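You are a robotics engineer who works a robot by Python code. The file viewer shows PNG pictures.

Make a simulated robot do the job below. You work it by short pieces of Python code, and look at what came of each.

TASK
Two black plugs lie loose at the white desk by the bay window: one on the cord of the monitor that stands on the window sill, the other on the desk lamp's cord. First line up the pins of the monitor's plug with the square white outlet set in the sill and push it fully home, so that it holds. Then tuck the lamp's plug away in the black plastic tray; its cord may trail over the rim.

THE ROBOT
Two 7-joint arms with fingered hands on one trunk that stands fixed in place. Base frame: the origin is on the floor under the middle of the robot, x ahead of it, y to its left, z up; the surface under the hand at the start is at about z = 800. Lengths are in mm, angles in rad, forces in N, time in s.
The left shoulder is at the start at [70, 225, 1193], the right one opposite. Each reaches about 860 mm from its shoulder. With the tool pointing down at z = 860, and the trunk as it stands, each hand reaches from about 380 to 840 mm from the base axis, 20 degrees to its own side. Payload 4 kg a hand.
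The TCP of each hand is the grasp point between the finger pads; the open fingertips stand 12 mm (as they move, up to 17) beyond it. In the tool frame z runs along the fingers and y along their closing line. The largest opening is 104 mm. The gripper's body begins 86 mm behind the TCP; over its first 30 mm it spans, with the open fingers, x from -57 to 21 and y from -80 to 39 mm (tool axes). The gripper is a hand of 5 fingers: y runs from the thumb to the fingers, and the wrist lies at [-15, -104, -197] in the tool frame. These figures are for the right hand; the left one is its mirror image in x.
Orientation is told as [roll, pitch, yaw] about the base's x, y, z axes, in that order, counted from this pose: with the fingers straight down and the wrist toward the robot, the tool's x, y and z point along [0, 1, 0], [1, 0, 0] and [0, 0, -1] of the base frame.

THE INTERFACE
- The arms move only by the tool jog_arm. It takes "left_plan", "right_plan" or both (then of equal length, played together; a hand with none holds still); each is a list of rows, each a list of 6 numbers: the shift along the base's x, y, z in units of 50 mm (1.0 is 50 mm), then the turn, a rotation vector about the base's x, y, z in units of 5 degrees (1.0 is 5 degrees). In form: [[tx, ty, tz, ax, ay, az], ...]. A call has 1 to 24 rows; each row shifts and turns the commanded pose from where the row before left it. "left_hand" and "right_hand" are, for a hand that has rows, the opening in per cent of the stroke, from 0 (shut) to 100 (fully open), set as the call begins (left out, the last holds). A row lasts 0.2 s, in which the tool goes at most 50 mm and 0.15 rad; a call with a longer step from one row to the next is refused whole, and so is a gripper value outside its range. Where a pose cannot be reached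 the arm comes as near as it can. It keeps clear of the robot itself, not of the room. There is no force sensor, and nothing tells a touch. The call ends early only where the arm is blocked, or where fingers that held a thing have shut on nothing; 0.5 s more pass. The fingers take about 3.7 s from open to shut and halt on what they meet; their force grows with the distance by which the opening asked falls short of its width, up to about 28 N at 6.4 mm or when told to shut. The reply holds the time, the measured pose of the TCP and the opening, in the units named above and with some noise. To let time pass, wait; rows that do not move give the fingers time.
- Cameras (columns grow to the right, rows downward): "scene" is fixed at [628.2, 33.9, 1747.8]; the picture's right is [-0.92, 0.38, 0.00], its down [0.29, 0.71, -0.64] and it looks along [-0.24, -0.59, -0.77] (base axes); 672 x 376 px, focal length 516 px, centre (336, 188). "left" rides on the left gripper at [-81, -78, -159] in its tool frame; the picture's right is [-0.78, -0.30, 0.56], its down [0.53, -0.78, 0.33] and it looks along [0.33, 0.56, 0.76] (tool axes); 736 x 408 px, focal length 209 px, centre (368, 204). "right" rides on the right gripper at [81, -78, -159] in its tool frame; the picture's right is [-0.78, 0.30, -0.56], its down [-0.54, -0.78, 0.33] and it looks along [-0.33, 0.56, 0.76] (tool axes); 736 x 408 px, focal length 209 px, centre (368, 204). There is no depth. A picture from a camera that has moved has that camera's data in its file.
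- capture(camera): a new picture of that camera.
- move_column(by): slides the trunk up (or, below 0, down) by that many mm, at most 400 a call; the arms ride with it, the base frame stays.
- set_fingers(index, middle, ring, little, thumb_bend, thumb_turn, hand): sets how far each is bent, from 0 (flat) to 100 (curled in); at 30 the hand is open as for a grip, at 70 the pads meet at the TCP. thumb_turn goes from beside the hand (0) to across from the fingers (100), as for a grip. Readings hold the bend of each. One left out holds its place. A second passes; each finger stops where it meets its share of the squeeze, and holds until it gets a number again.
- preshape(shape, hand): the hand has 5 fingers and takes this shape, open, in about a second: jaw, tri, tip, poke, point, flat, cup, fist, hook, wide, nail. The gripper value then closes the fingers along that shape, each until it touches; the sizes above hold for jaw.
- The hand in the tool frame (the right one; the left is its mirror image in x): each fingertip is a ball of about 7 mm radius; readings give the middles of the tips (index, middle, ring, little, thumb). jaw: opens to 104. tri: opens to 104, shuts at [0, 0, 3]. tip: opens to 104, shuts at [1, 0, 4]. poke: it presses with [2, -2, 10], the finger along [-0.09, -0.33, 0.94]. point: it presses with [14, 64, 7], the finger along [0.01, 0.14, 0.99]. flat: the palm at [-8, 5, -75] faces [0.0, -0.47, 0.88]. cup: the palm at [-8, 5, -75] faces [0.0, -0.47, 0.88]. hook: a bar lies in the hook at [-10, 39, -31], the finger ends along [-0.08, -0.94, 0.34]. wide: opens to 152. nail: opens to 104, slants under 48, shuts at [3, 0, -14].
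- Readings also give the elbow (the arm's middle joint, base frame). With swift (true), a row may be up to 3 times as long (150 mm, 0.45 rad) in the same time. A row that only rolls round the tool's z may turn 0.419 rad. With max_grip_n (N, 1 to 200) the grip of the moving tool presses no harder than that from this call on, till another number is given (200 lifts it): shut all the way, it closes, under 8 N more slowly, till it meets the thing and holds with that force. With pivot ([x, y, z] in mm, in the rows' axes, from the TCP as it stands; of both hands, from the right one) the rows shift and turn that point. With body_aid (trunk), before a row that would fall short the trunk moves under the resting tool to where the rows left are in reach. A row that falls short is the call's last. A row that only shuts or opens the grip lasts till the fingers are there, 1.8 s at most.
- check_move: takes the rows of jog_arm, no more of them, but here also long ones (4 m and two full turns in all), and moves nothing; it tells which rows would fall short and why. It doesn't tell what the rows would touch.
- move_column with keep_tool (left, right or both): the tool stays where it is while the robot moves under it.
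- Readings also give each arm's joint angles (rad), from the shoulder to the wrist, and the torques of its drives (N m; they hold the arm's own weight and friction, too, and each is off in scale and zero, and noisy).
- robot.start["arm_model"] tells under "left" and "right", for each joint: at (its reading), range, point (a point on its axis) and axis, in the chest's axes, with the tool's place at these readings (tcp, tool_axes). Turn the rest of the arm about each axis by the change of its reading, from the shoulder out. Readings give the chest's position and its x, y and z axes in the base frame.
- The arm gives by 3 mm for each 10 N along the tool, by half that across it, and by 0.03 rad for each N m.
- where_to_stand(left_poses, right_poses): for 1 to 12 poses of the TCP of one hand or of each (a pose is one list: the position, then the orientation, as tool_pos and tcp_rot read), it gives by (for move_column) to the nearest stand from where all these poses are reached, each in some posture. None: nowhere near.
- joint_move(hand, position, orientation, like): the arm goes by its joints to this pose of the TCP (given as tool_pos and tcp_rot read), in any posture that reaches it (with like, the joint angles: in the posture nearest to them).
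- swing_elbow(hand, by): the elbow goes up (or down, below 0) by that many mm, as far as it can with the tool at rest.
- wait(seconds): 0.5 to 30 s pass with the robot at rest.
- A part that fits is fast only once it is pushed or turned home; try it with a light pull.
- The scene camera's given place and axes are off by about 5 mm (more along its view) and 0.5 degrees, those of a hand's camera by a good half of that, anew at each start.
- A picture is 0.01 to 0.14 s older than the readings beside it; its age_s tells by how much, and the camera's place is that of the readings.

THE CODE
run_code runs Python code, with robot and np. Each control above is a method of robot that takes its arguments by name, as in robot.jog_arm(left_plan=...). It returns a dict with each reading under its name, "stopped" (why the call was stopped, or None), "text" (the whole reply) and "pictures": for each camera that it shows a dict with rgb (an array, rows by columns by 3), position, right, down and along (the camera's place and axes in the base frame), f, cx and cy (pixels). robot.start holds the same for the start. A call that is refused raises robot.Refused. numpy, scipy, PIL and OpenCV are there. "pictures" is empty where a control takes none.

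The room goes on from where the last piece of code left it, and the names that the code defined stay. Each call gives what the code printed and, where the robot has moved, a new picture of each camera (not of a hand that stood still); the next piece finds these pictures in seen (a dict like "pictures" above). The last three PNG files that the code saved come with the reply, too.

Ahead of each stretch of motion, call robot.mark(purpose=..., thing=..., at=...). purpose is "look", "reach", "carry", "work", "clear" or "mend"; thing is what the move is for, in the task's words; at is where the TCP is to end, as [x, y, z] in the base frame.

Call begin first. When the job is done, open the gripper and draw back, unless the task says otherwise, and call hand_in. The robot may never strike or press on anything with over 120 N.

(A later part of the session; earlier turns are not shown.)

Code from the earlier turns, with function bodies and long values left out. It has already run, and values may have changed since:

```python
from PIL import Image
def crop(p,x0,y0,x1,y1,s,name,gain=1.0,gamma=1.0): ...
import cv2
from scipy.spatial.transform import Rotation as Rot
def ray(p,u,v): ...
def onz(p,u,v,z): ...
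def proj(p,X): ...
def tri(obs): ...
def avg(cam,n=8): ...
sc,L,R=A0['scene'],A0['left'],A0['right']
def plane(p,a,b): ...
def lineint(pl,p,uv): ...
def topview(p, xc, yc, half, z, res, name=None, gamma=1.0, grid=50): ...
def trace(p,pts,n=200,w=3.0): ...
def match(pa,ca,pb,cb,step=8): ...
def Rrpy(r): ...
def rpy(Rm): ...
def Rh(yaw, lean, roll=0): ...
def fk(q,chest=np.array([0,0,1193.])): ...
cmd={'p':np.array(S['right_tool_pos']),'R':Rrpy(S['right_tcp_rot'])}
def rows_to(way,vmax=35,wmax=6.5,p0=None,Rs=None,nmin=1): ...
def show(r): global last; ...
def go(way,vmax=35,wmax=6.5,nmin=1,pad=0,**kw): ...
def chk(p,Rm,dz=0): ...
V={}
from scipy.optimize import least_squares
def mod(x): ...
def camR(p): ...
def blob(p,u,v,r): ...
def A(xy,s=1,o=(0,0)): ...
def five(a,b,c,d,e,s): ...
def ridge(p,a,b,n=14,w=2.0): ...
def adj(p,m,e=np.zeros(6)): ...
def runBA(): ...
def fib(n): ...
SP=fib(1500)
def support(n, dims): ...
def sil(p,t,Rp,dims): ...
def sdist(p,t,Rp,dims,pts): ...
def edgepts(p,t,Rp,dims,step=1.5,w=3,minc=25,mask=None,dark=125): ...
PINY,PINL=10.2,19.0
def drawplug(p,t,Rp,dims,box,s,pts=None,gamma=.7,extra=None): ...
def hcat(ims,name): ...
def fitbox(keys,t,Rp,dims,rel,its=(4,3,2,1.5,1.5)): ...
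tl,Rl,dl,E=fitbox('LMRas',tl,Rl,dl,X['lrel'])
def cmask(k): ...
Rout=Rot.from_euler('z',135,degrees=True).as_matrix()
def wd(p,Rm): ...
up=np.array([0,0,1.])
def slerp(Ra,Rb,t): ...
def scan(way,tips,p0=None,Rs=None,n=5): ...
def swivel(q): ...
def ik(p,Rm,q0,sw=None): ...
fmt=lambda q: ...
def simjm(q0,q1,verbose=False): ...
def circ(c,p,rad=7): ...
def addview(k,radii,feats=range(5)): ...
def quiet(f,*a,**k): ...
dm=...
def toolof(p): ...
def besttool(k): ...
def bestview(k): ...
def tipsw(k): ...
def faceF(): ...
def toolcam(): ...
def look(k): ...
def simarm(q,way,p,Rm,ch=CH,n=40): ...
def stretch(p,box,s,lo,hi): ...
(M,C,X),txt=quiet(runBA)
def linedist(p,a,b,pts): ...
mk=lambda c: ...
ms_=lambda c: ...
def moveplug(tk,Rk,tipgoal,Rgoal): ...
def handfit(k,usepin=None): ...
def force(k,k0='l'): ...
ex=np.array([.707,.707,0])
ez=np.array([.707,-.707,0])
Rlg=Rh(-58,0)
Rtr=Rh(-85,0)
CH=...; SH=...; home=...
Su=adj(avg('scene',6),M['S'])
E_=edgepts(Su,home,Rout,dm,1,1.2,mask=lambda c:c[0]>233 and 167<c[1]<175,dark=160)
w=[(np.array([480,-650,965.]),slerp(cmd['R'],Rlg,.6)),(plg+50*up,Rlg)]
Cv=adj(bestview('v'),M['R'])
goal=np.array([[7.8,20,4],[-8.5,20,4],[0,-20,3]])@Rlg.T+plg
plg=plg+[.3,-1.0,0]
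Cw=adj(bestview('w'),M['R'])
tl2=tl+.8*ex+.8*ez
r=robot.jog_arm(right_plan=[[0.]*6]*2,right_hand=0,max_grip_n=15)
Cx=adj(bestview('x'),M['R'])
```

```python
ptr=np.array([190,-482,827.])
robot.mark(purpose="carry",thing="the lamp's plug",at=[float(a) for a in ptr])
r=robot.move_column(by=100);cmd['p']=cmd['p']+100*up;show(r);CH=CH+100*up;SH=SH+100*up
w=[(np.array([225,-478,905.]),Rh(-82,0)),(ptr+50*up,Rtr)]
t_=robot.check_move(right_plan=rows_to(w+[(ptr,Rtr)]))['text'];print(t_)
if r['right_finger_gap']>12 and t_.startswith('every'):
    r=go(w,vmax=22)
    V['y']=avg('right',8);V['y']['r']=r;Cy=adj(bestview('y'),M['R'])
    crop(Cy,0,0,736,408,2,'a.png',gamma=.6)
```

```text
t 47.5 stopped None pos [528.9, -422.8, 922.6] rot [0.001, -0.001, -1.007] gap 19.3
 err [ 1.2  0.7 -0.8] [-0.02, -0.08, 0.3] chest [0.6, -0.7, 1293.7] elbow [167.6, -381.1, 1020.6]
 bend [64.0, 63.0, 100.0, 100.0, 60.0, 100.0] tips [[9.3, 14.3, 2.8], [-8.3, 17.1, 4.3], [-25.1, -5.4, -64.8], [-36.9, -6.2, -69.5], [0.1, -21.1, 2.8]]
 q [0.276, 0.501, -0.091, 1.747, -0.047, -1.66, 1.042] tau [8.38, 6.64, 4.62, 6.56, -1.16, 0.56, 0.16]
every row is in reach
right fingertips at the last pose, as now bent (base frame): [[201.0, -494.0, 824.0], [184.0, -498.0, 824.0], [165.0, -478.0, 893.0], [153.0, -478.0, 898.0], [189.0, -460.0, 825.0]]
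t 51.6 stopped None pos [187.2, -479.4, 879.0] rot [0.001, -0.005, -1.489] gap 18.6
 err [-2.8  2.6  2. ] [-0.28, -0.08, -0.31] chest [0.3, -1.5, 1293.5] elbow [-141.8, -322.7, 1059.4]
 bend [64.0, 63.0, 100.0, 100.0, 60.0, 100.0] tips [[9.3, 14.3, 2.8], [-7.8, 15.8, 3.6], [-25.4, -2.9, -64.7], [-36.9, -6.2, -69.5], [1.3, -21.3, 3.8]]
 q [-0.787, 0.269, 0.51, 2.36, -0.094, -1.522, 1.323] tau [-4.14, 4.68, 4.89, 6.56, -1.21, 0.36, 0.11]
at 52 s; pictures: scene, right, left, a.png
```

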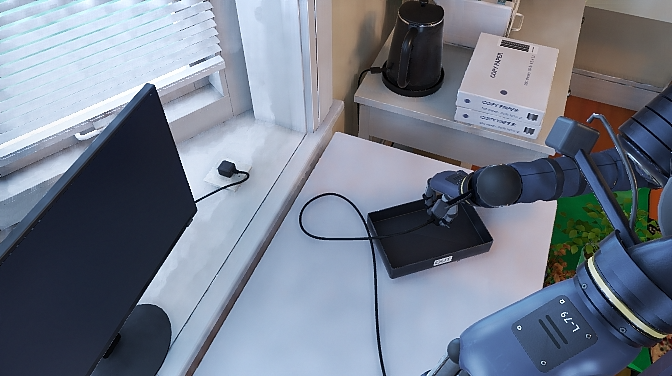

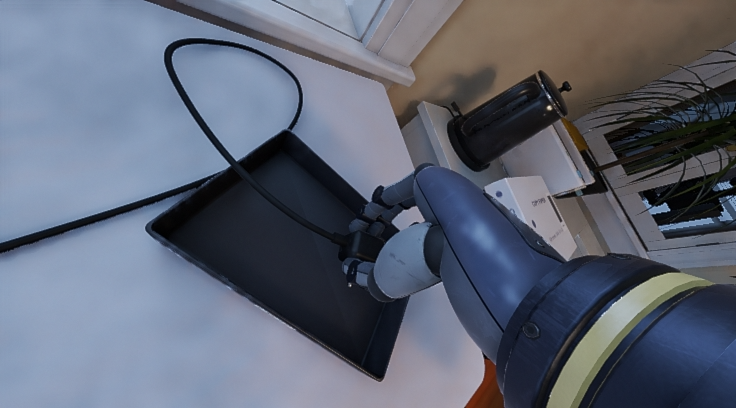

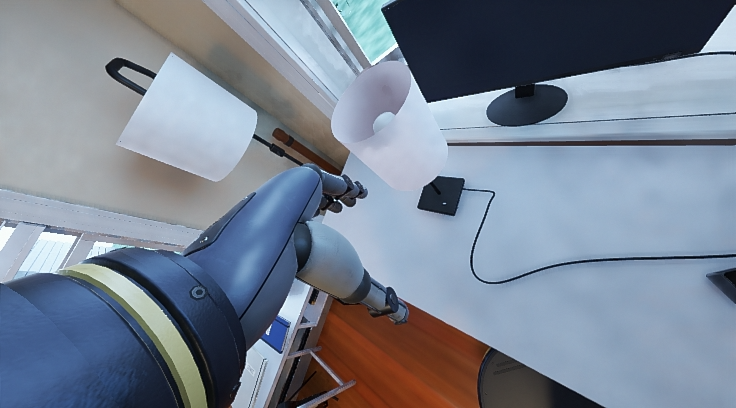

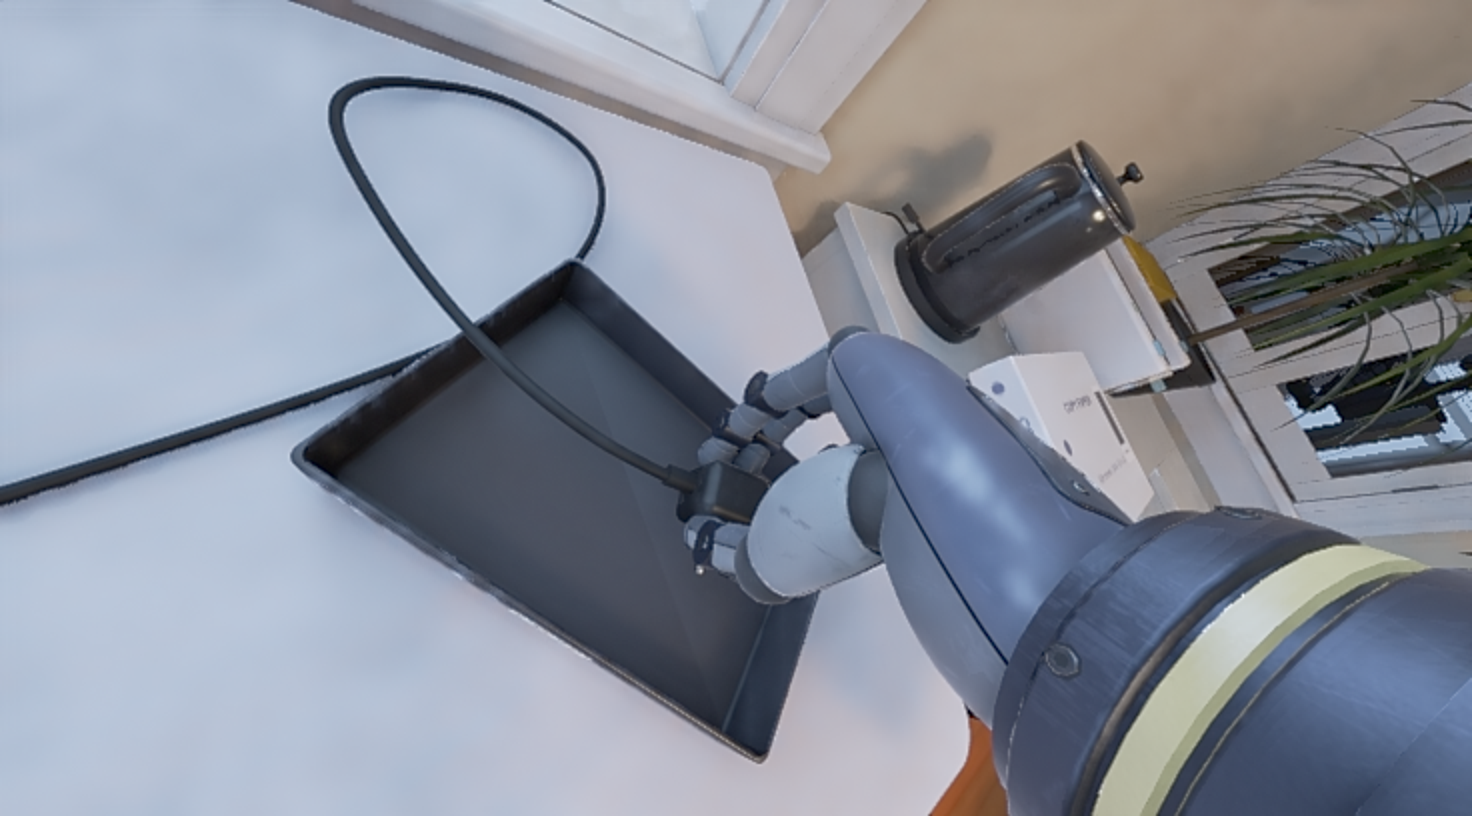

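```python
print(tri([(Cy,146,228),(C['s'],390,271)]),tri([(Cy,381,381),(C['s'],493,240)]),tri([(Cy,289,129),(C['s'],367.5,213.5)]))
ptr=np.array([190,-482,824.5])
r=go([(ptr+12*up,Rtr),(ptr,Rtr)],vmax=10,nmin=3)
V['z']=avg('right',8);V['z']['r']=r;Cz=adj(bestview('z'),M['R']);print(besttool('z')[0],besttool('x')[0],force('z','y'))
crop(Cz,200,100,500,400,3,'a.png',gamma=.5)
```

```text
(array([ 324.7, -419. ,  834.8]), [1.6, 1.6]) (array([ 100.2, -397.9,  846.7]), [1.3, 1.3]) (array([ 308.4, -565.8,  839.2]), [0.2, 0.2])
t 53.6 stopped None pos [190.9, -479.7, 828.5] rot [0.003, -0.006, -1.484] gap 18.8
 err [0.9 2.3 4. ] [-0.33, -0.2, -0.03] chest [0.2, 1.1, 1294.4] elbow [-136.9, -309.1, 1050.5]
 bend [65.0, 63.0, 100.0, 100.0, 60.0, 100.0] tips [[9.3, 12.6, 4.4], [-8.5, 16.6, 3.2], [-25.4, -2.9, -64.7], [-36.9, -6.2, -69.5], [-0.2, -20.8, 3.5]]
 q [-0.761, 0.236, 0.428, 2.208, -0.18, -1.381, 1.372] tau [-5.31, 2.09, 2.54, 4.44, -0.42, -0.05, 0.06]
[ 191.2 -479.9  827.6] [ 528.1 -422.2  867.3] [ 1.1 -2.9  6.8]
at 54 s; pictures: scene, right, a.png
```

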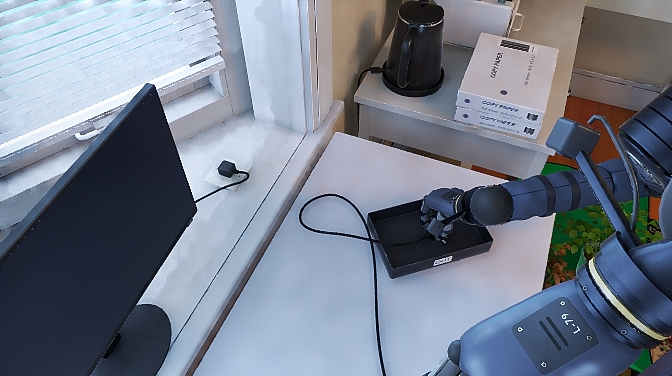

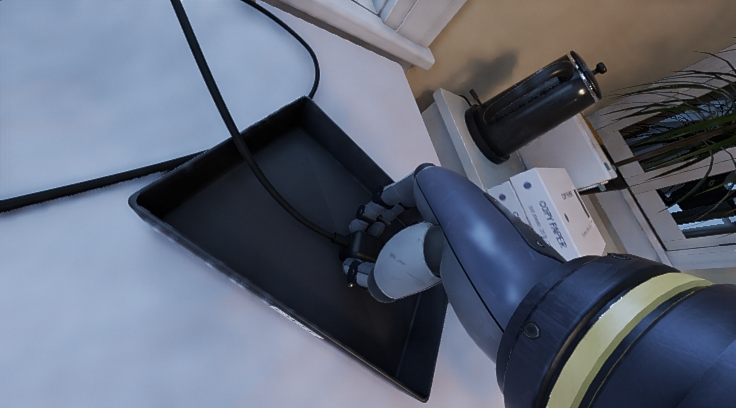

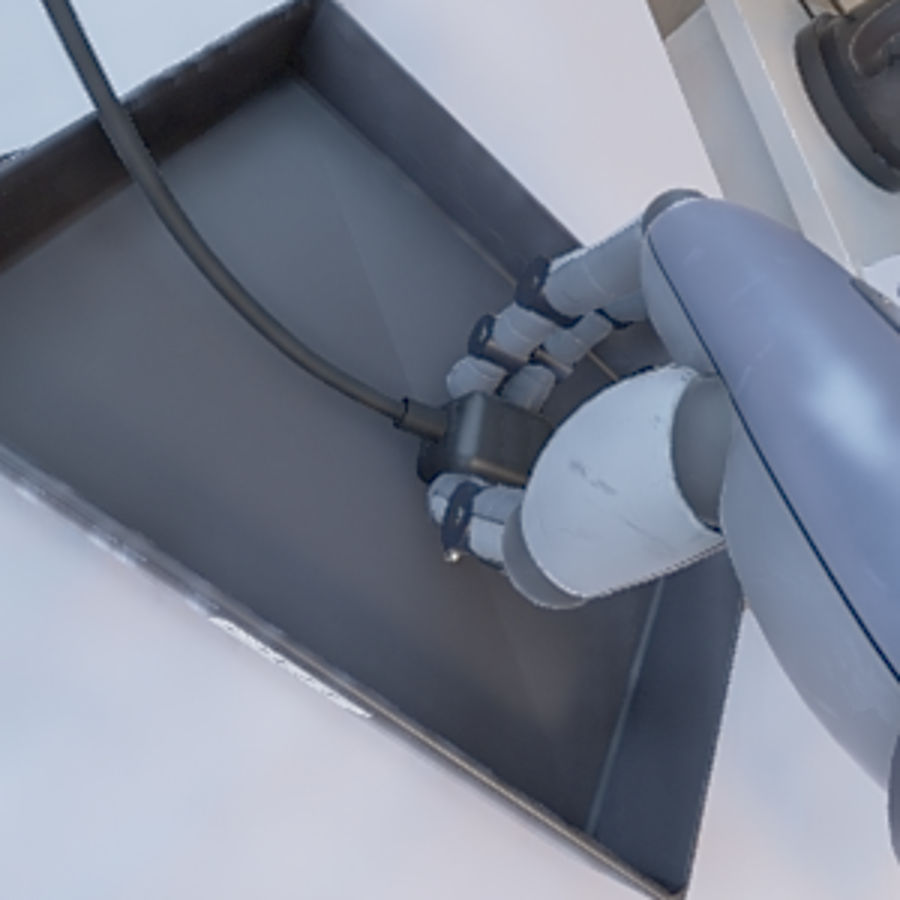

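```python
end=np.array([215,-590,960.])
robot.mark(purpose="clear",thing="the lamp's plug",at=[float(a) for a in end])
r=go([(ptr+2*up,Rtr)],pad=3,right_hand=45)
w=[(ptr+[2,0,30],Rtr),(ptr+[6,-12,70],Rtr),(end,Rtr)]
t_=robot.check_move(right_plan=rows_to(w))['text'];print(t_)
if r['right_finger_gap']>38 and t_.startswith('every'):
    r=go(w,vmax=18)
    V['F']=avg('right',8);V['F']['r']=r;CF=adj(bestview('F'),M['R'])
    crop(CF,0,0,736,408,2,'a.png',gamma=.55)
    SF=adj(avg('scene',6),M['S']);crop(SF,280,150,520,310,5,'b.png',gamma=.5)
```

```text
t 54.9 stopped None pos [189.3, -479.3, 825.9] rot [0.001, -0.003, -1.487] gap 46.4
 err [-0.7  2.7 -0.6] [-0.17, -0.07, -0.2] chest [0.6, -0.9, 1293.8] elbow [-136.9, -309.1, 1050.5]
 bend [52.0, 52.0, 98.0, 99.0, 54.0, 100.0] tips [[9.7, 31.9, 4.4], [-8.0, 30.5, 4.6], [-25.2, -5.7, -60.4], [-37.2, -7.3, -64.9], [0.3, -32.2, 3.4]]
 q [-0.761, 0.236, 0.428, 2.21, -0.178, -1.386, 1.37] tau [-4.13, 3.83, 4.14, 6.42, -1.12, 0.3, 0.13]
every row is in reach
right fingertips at the last pose, as now bent (base frame): [[227.0, -618.0, 957.0], [210.0, -619.0, 957.0], [189.0, -584.0, 1021.0], [177.0, -584.0, 1026.0], [212.0, -556.0, 958.0]]
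t 57.8 stopped None pos [214.2, -587.3, 961.1] rot [0.001, -0.003, -1.487] gap 47.6
 err [-0.8  2.7  1.1] [-0.17, -0.07, -0.2] chest [0.9, -1.2, 1293.9] elbow [-97.6, -404.9, 1071.1]
 bend [51.0, 52.0, 95.0, 96.0, 52.0, 100.0] tips [[9.7, 31.9, 4.4], [-8.0, 30.5, 4.6], [-24.5, -7.0, -54.6], [-36.0, -8.8, -62.3], [0.3, -32.2, 3.4]]
 q [-0.696, 0.527, 0.867, 2.241, 0.278, -1.653, 1.141] tau [-2.56, 7.29, 5.53, 5.1, -1.18, 0.46, 0.22]
at 58 s; pictures: scene, right, a.png, b.png
```

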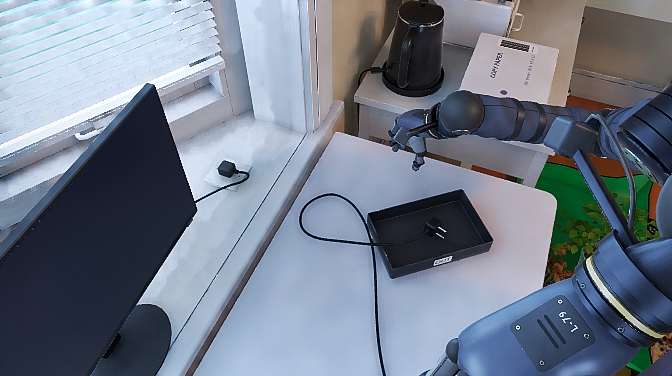

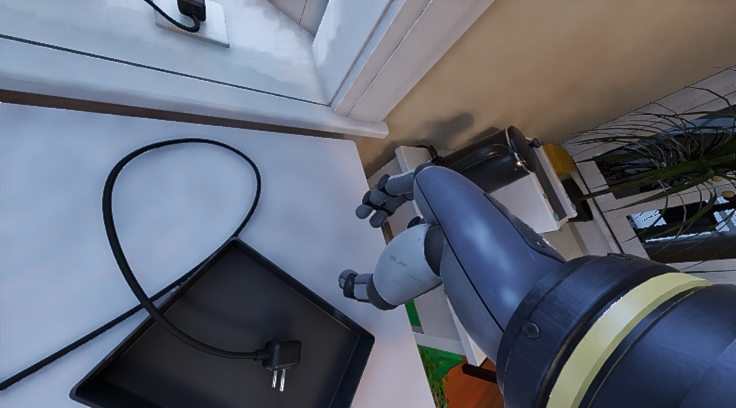

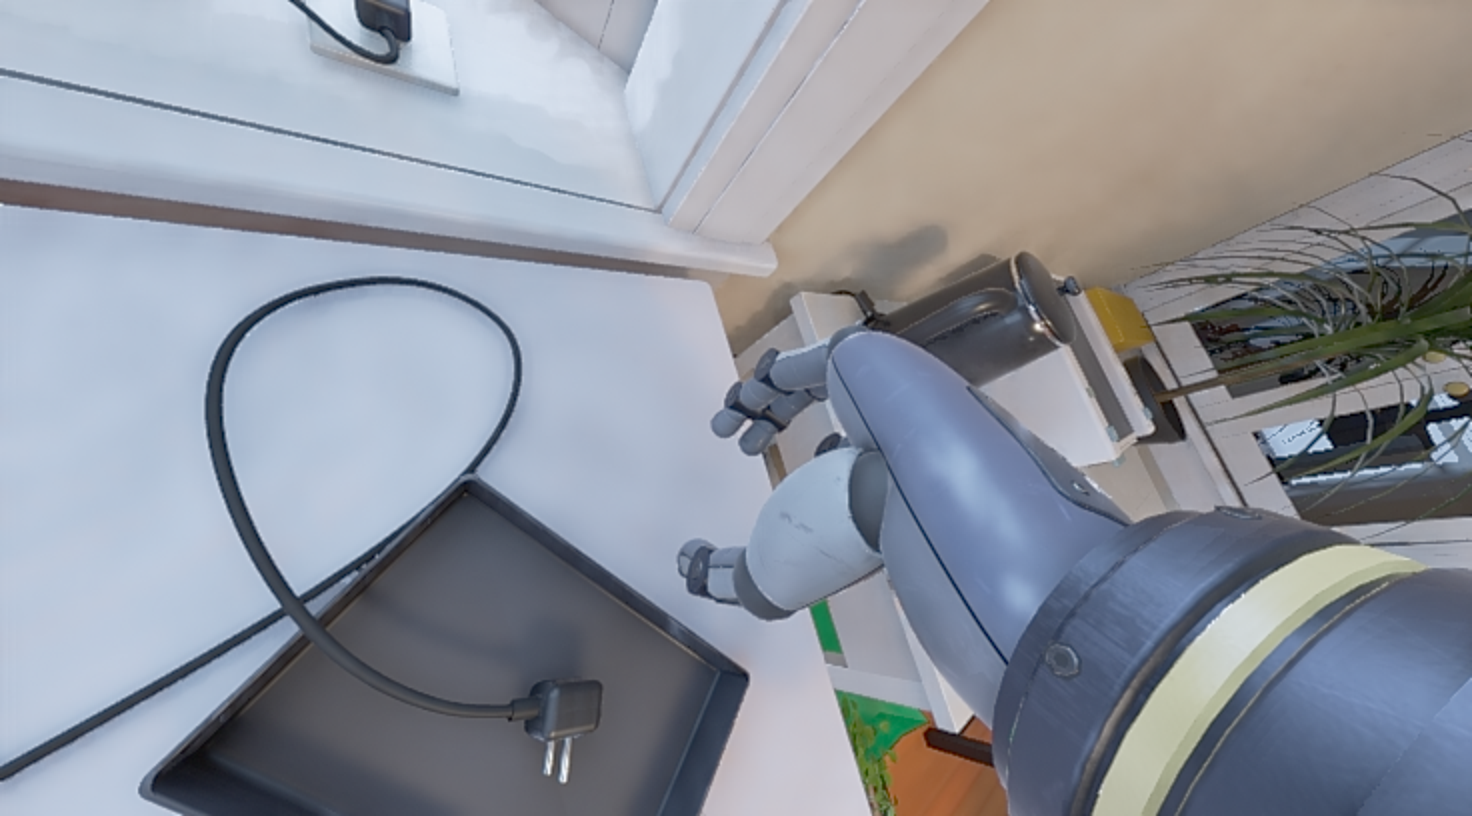

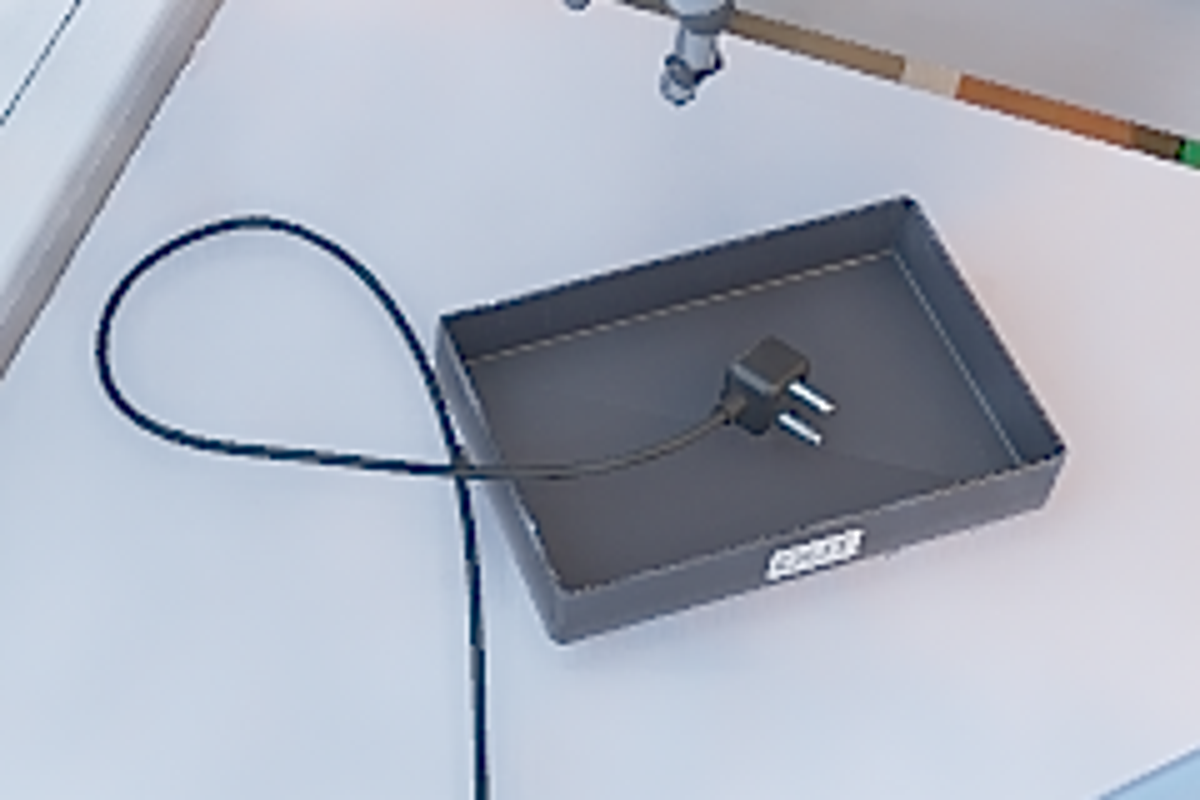

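```python
import time;time.sleep(2)
S2=adj(avg('scene',6),M['S']);L2=adj(avg('left',4),M['L'])
print('lamp plug',tri([(CF,282,355),(S2,280+767/5,150+385/5)]))
print('drift in tray',np.abs(S2['rgb']-SF['rgb']).mean(2)[205:250,410:460].max())
E_=edgepts(S2,home,Rout,dm,1,1.2,mask=lambda c:c[0]>233 and 167<c[1]<175,dark=160)
print('monitor plug over home',least_squares(lambda x:sdist(S2,home+x[0]*up,Rout,dm,E_)-x[1],[0,0],loss='soft_l1',f_scale=.3).x)
print('lamp base',onz(C['L'],432,183,825),onz(L2,441,195.5,825))
d=np.abs(S2['rgb']-sc['rgb']).mean(2);Image.fromarray(np.clip(d*3,0,255).astype(np.uint8)).resize((1344,752)).save('a.png')
drawplug(CF,home,Rout,dm,(145,0,235,55),12).save('b.png')
```

```text
lamp plug (array([ 189.1, -484.5,  830.2]), [0.2, 0.2])
drift in tray 1.222222222222222
monitor plug over home [-0.3 -0. ]
lamp base [ 729.7 -108.6  825. ] [ 728.6 -107.3  825. ]
at 58 s; pictures: a.png, b.png
```

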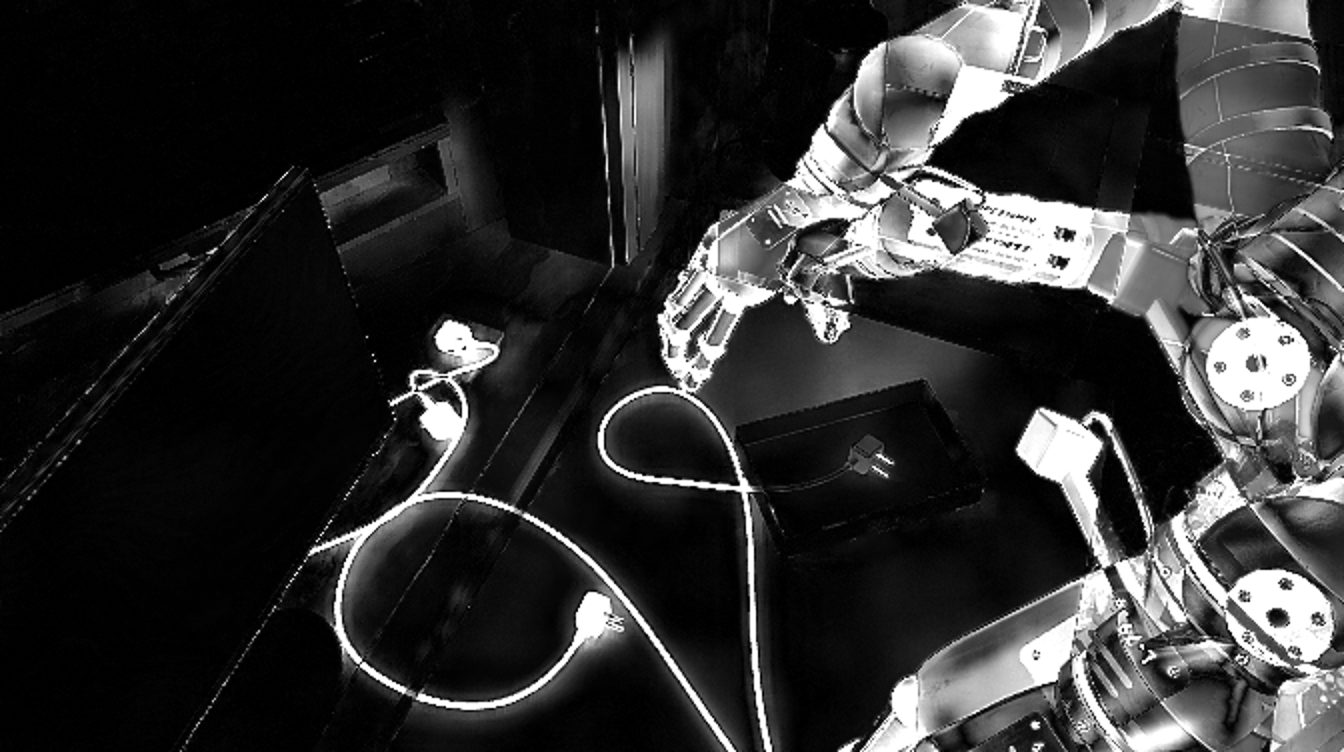

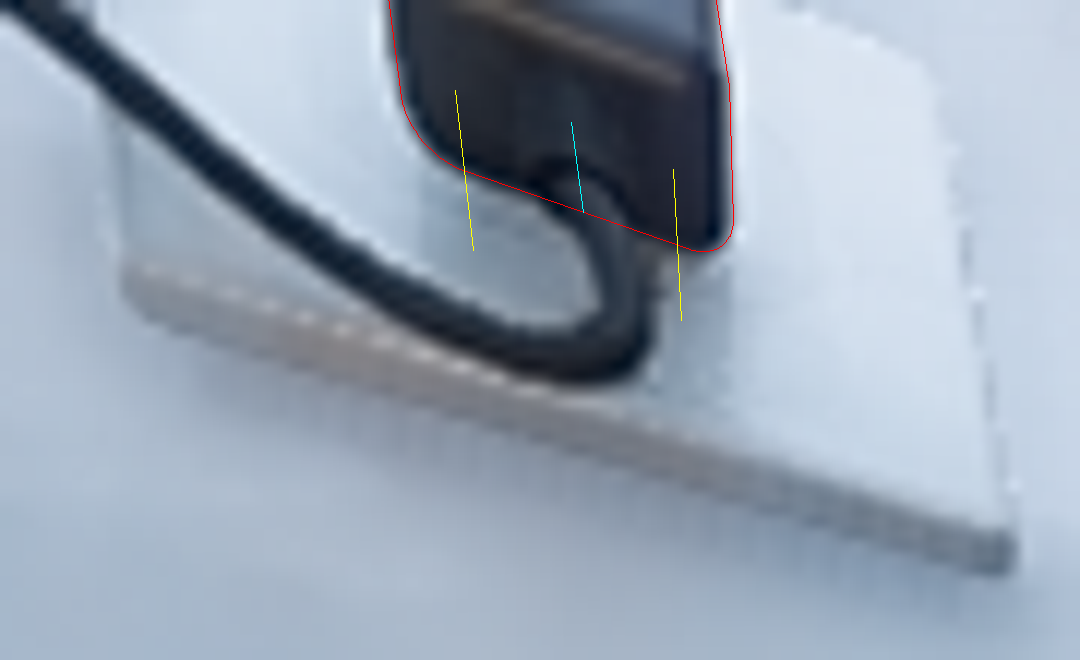

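```python
r_=V['F']['r'];V['F']=avg('right',24);V['F']['r']=r_;CF=adj(bestview('F'),M['R'])
crop(CF,245,325,315,400,14,'a.png',gamma=.6,gain=1.7)
crop(S2,415,208,455,246,25,'b.png',gamma=.6,gain=1.7)
print(CF['position'],besttool('F')[0])
```

```text
[ 284.6 -506.7 1119.4] [ 214.1 -587.   961.7]
at 58 s; pictures: a.png, b.png
```

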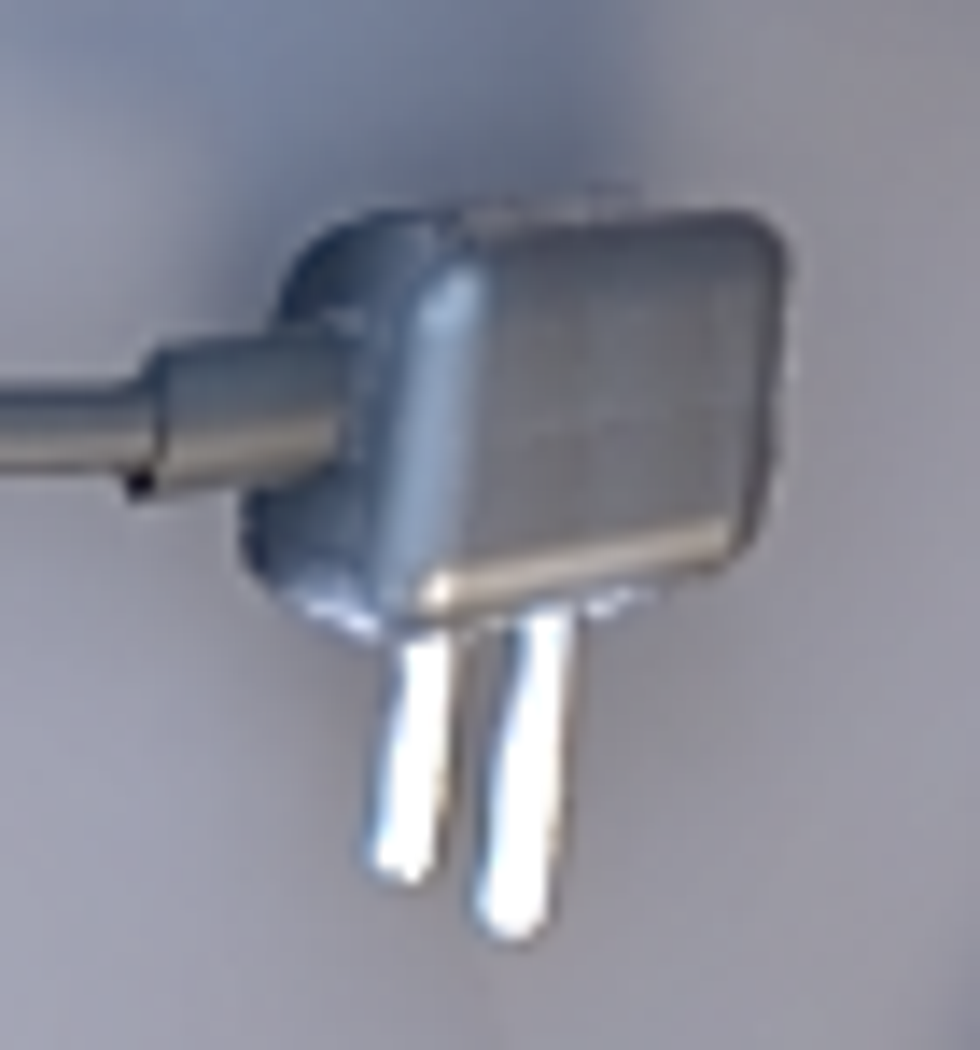

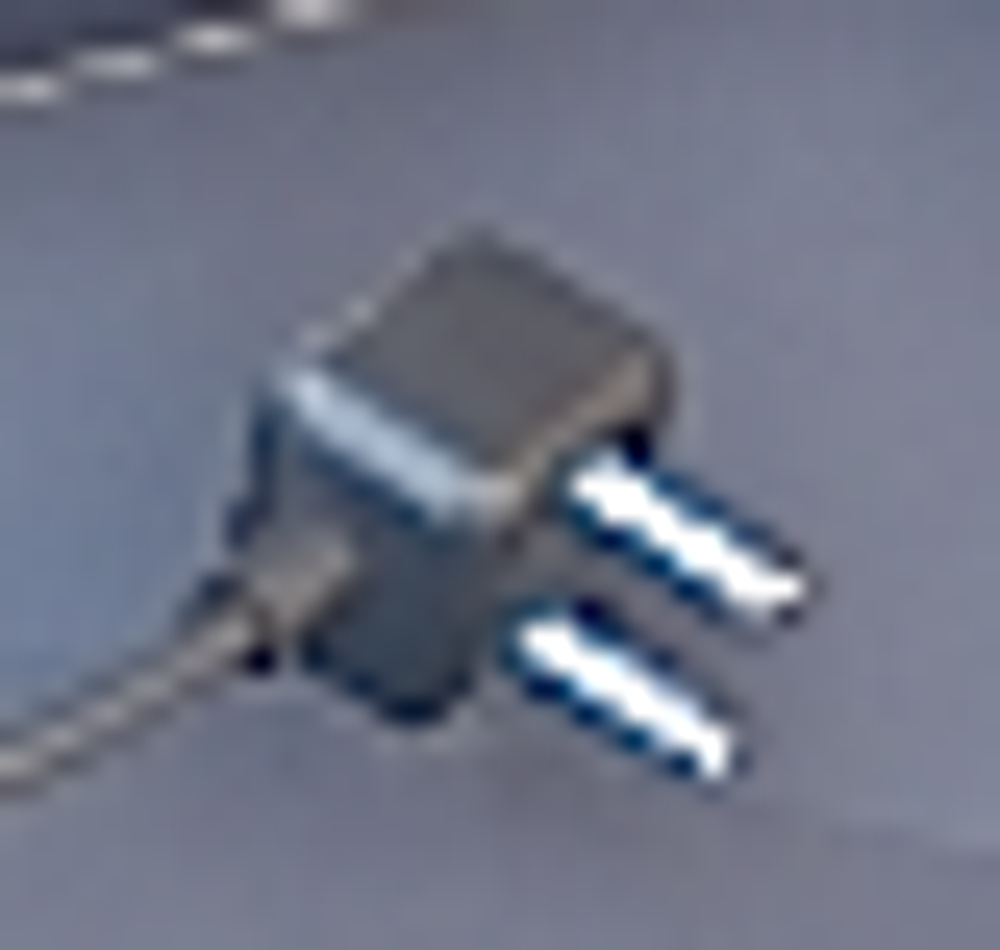

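```python
fp=np.array([(508,940),(402,882),(145,425)])/14+[245,325];sp=np.array([(805,605),(735,765),(232,618)])/25+[415,208]
for a,b in zip(fp,sp): print(tri([(CF,*a),(S2,*b)]))
fo=np.array([(295,270),(345,220),(420,203),(700,208),(760,212),(790,265),(780,400),(765,520),(730,570),(235,540),(270,595),(380,640)])/14+[245,325]
so=np.array([(480,222),(580,285),(660,340),(675,400),(470,680),(410,728),(320,685),(250,440),(270,375),(380,290)])/25+[415,208]
KP=np.array([[0,PINY,-31.5],[0,-PINY,-31.5],[29.7,0,1.7]]);Rs_=Rot.from_euler('z',-27,degrees=True).as_matrix()@Rl
def res(x):
    Rn=Rot.from_rotvec(np.radians(x[3:])).as_matrix()@Rs_;W=KP@Rn.T+x[:3]
    return np.r_[(proj(CF,W)-fp).ravel(),(proj(S2,W)-sp).ravel(),sdist(CF,x[:3],Rn,dm,fo),sdist(S2,x[:3],Rn,dm,so)]/.5
f=least_squares(res,[189,-484,826,0,0,0],loss='soft_l1');tF=f.x[:3];RF=Rot.from_rotvec(np.radians(f.x[3:])).as_matrix()@Rs_
zz=(support(SP,dm)@RF.T+tF)[:,2];print(f.x,f.fun,'axes',RF.T.round(2).tolist(),'low/high',zz.min(),zz.max(),'sharp box low',tF[2]-abs(RF[2])@[16,15,12.5])
print('rim',tri([(CF,374.5,339),(S2,280+912/5,150+197/5)]),tri([(CF,70,395),(S2,280+556/5,150+597/5)]),tri([(CF,235,237),(S2,280+438/5,150+318/5)]))
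print('floor',tri([(CF,358,337),(S2,280+893/5,150+251/5)]),tri([(CF,234,248),(S2,280+465/5,150+363/5)]))
print('rim from two hand views',tri([(CF,70,395),(Cy,146,228)]),tri([(CF,235,237),(Cy,289,129)]))
```

```text
(array([ 172.8, -457.4,  837.3]), [0.8, 0.8])
(array([ 176.5, -455.2,  818.7]), [0.0, 0.0])
(array([ 216.8, -475.9,  835.5]), [0.1, 0.1])
[ 189.1 -485.7  828.5    7.    -9.5    5.4] [ 0.1 -0.5 -1.5 -0.8 -0.  -0.  -2.3 -1.4 -1.1 -0.7 -0.   0.7 -0.3  0.2  1.3 -0.4  0.5 -0.3  0.3  0.2 -0.6  0.8 -0.2 -0.1  0.5 -0.1 -0.3 -0.1 -1.5  0.2  0.9
  0.3  0.3 -0.2] axes [[0.9, 0.38, 0.2], [-0.16, -0.13, 0.98], [0.4, -0.91, -0.06]] low/high 810.8505140588142 846.2233345687227 sharp box low 809.9861623085623
rim (array([  85.7, -541.2,  845. ]), [0.8, 0.8]) (array([ 322.4, -418.5,  842.1]), [1.8, 1.8]) (array([ 308.7, -563.7,  841.6]), [0.5, 0.5])
floor (array([  91.6, -537. ,  813.5]), [1.0, 1.0]) (array([ 301.1, -555.4,  816.6]), [2.4, 2.4])
rim from two hand views (array([ 321.3, -417.3,  841.7]), [0.4, 0.4]) (array([ 308. , -563.4,  841.7]), [0.3, 0.3])
at 58 s; pictures: none, as the robot has not moved
```

```python
S3=adj(avg('scene',16),M['S'])
def orth(p,z,xc=200,yc=-480,half=120,res=3):
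    n=int(2*half*res);j,i=np.meshgrid(np.arange(n),np.arange(n))
    Xw=np.stack([xc+half-(i+.5)/res,yc+half-(j+.5)/res,np.full(i.shape,z,float)],-1)
    uv=proj(p,Xw).astype(np.float32)-.5
    return cv2.remap(np.asarray(p['rgb'],np.float32).mean(2),uv[...,0],uv[...,1],cv2.INTER_CUBIC)
ims=[]
for p in (CF,S3):
    g=orth(p,808);m=np.median(g[200:520,250:480]);ims.append(Image.fromarray((np.clip((g-m)/20+.5,0,1)*255).astype(np.uint8)).convert('RGB'))
hcat(ims,'a.png')
ims=[]
for p in (Cy,Cz):
    g=orth(p,808);m=np.median(g[200:520,250:400]);ims.append(Image.fromarray((np.clip((g-m)/20+.5,0,1)*255).astype(np.uint8)).convert('RGB'))
hcat(ims,'b.png')
```

```text
at 58 s; pictures: a.png, b.png
```

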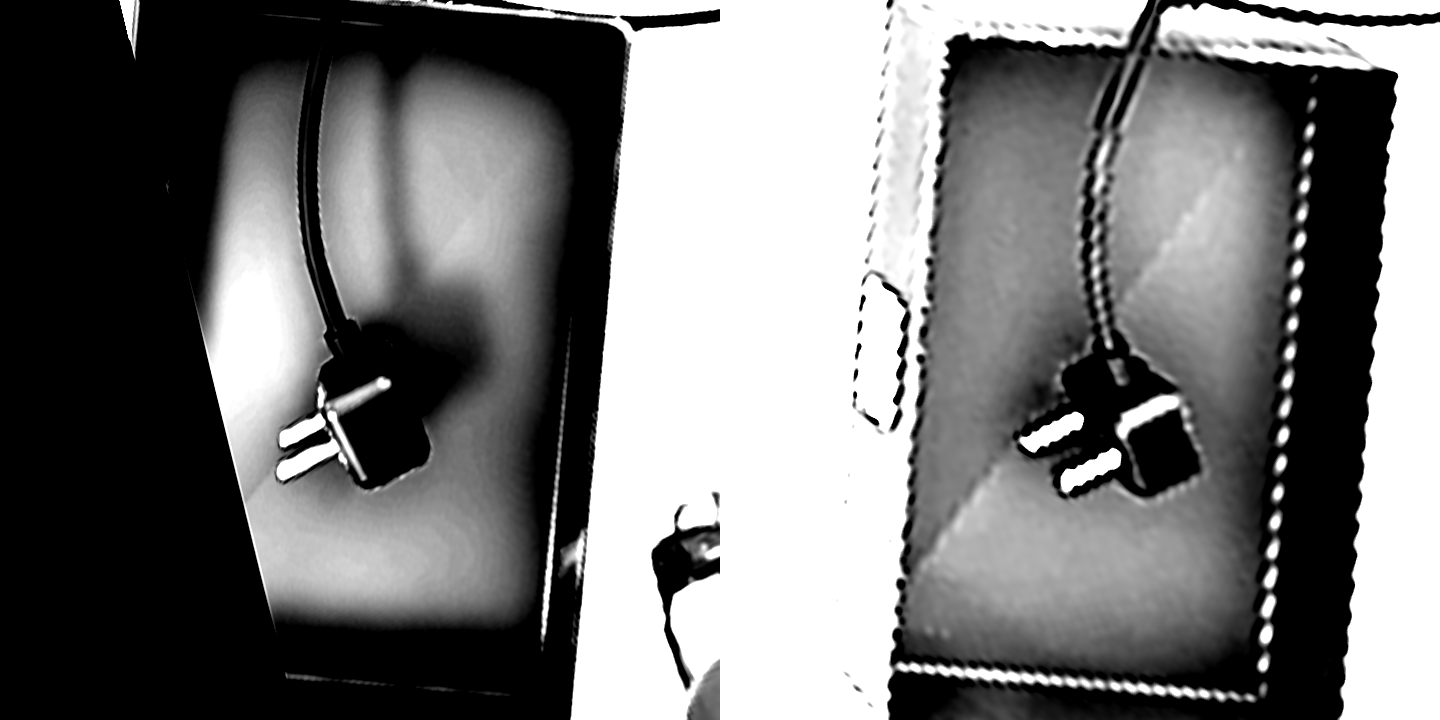

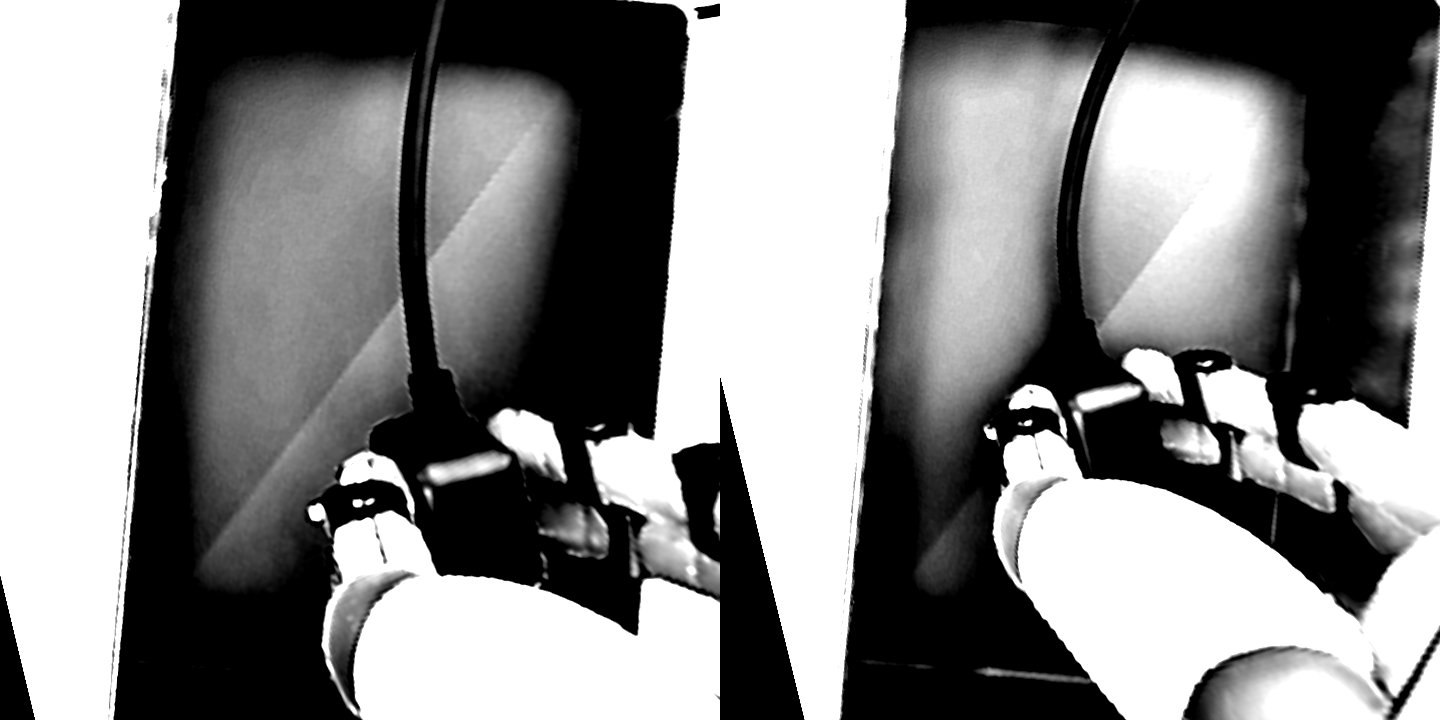

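Request:
hand_in()

```text
Handed in.
```

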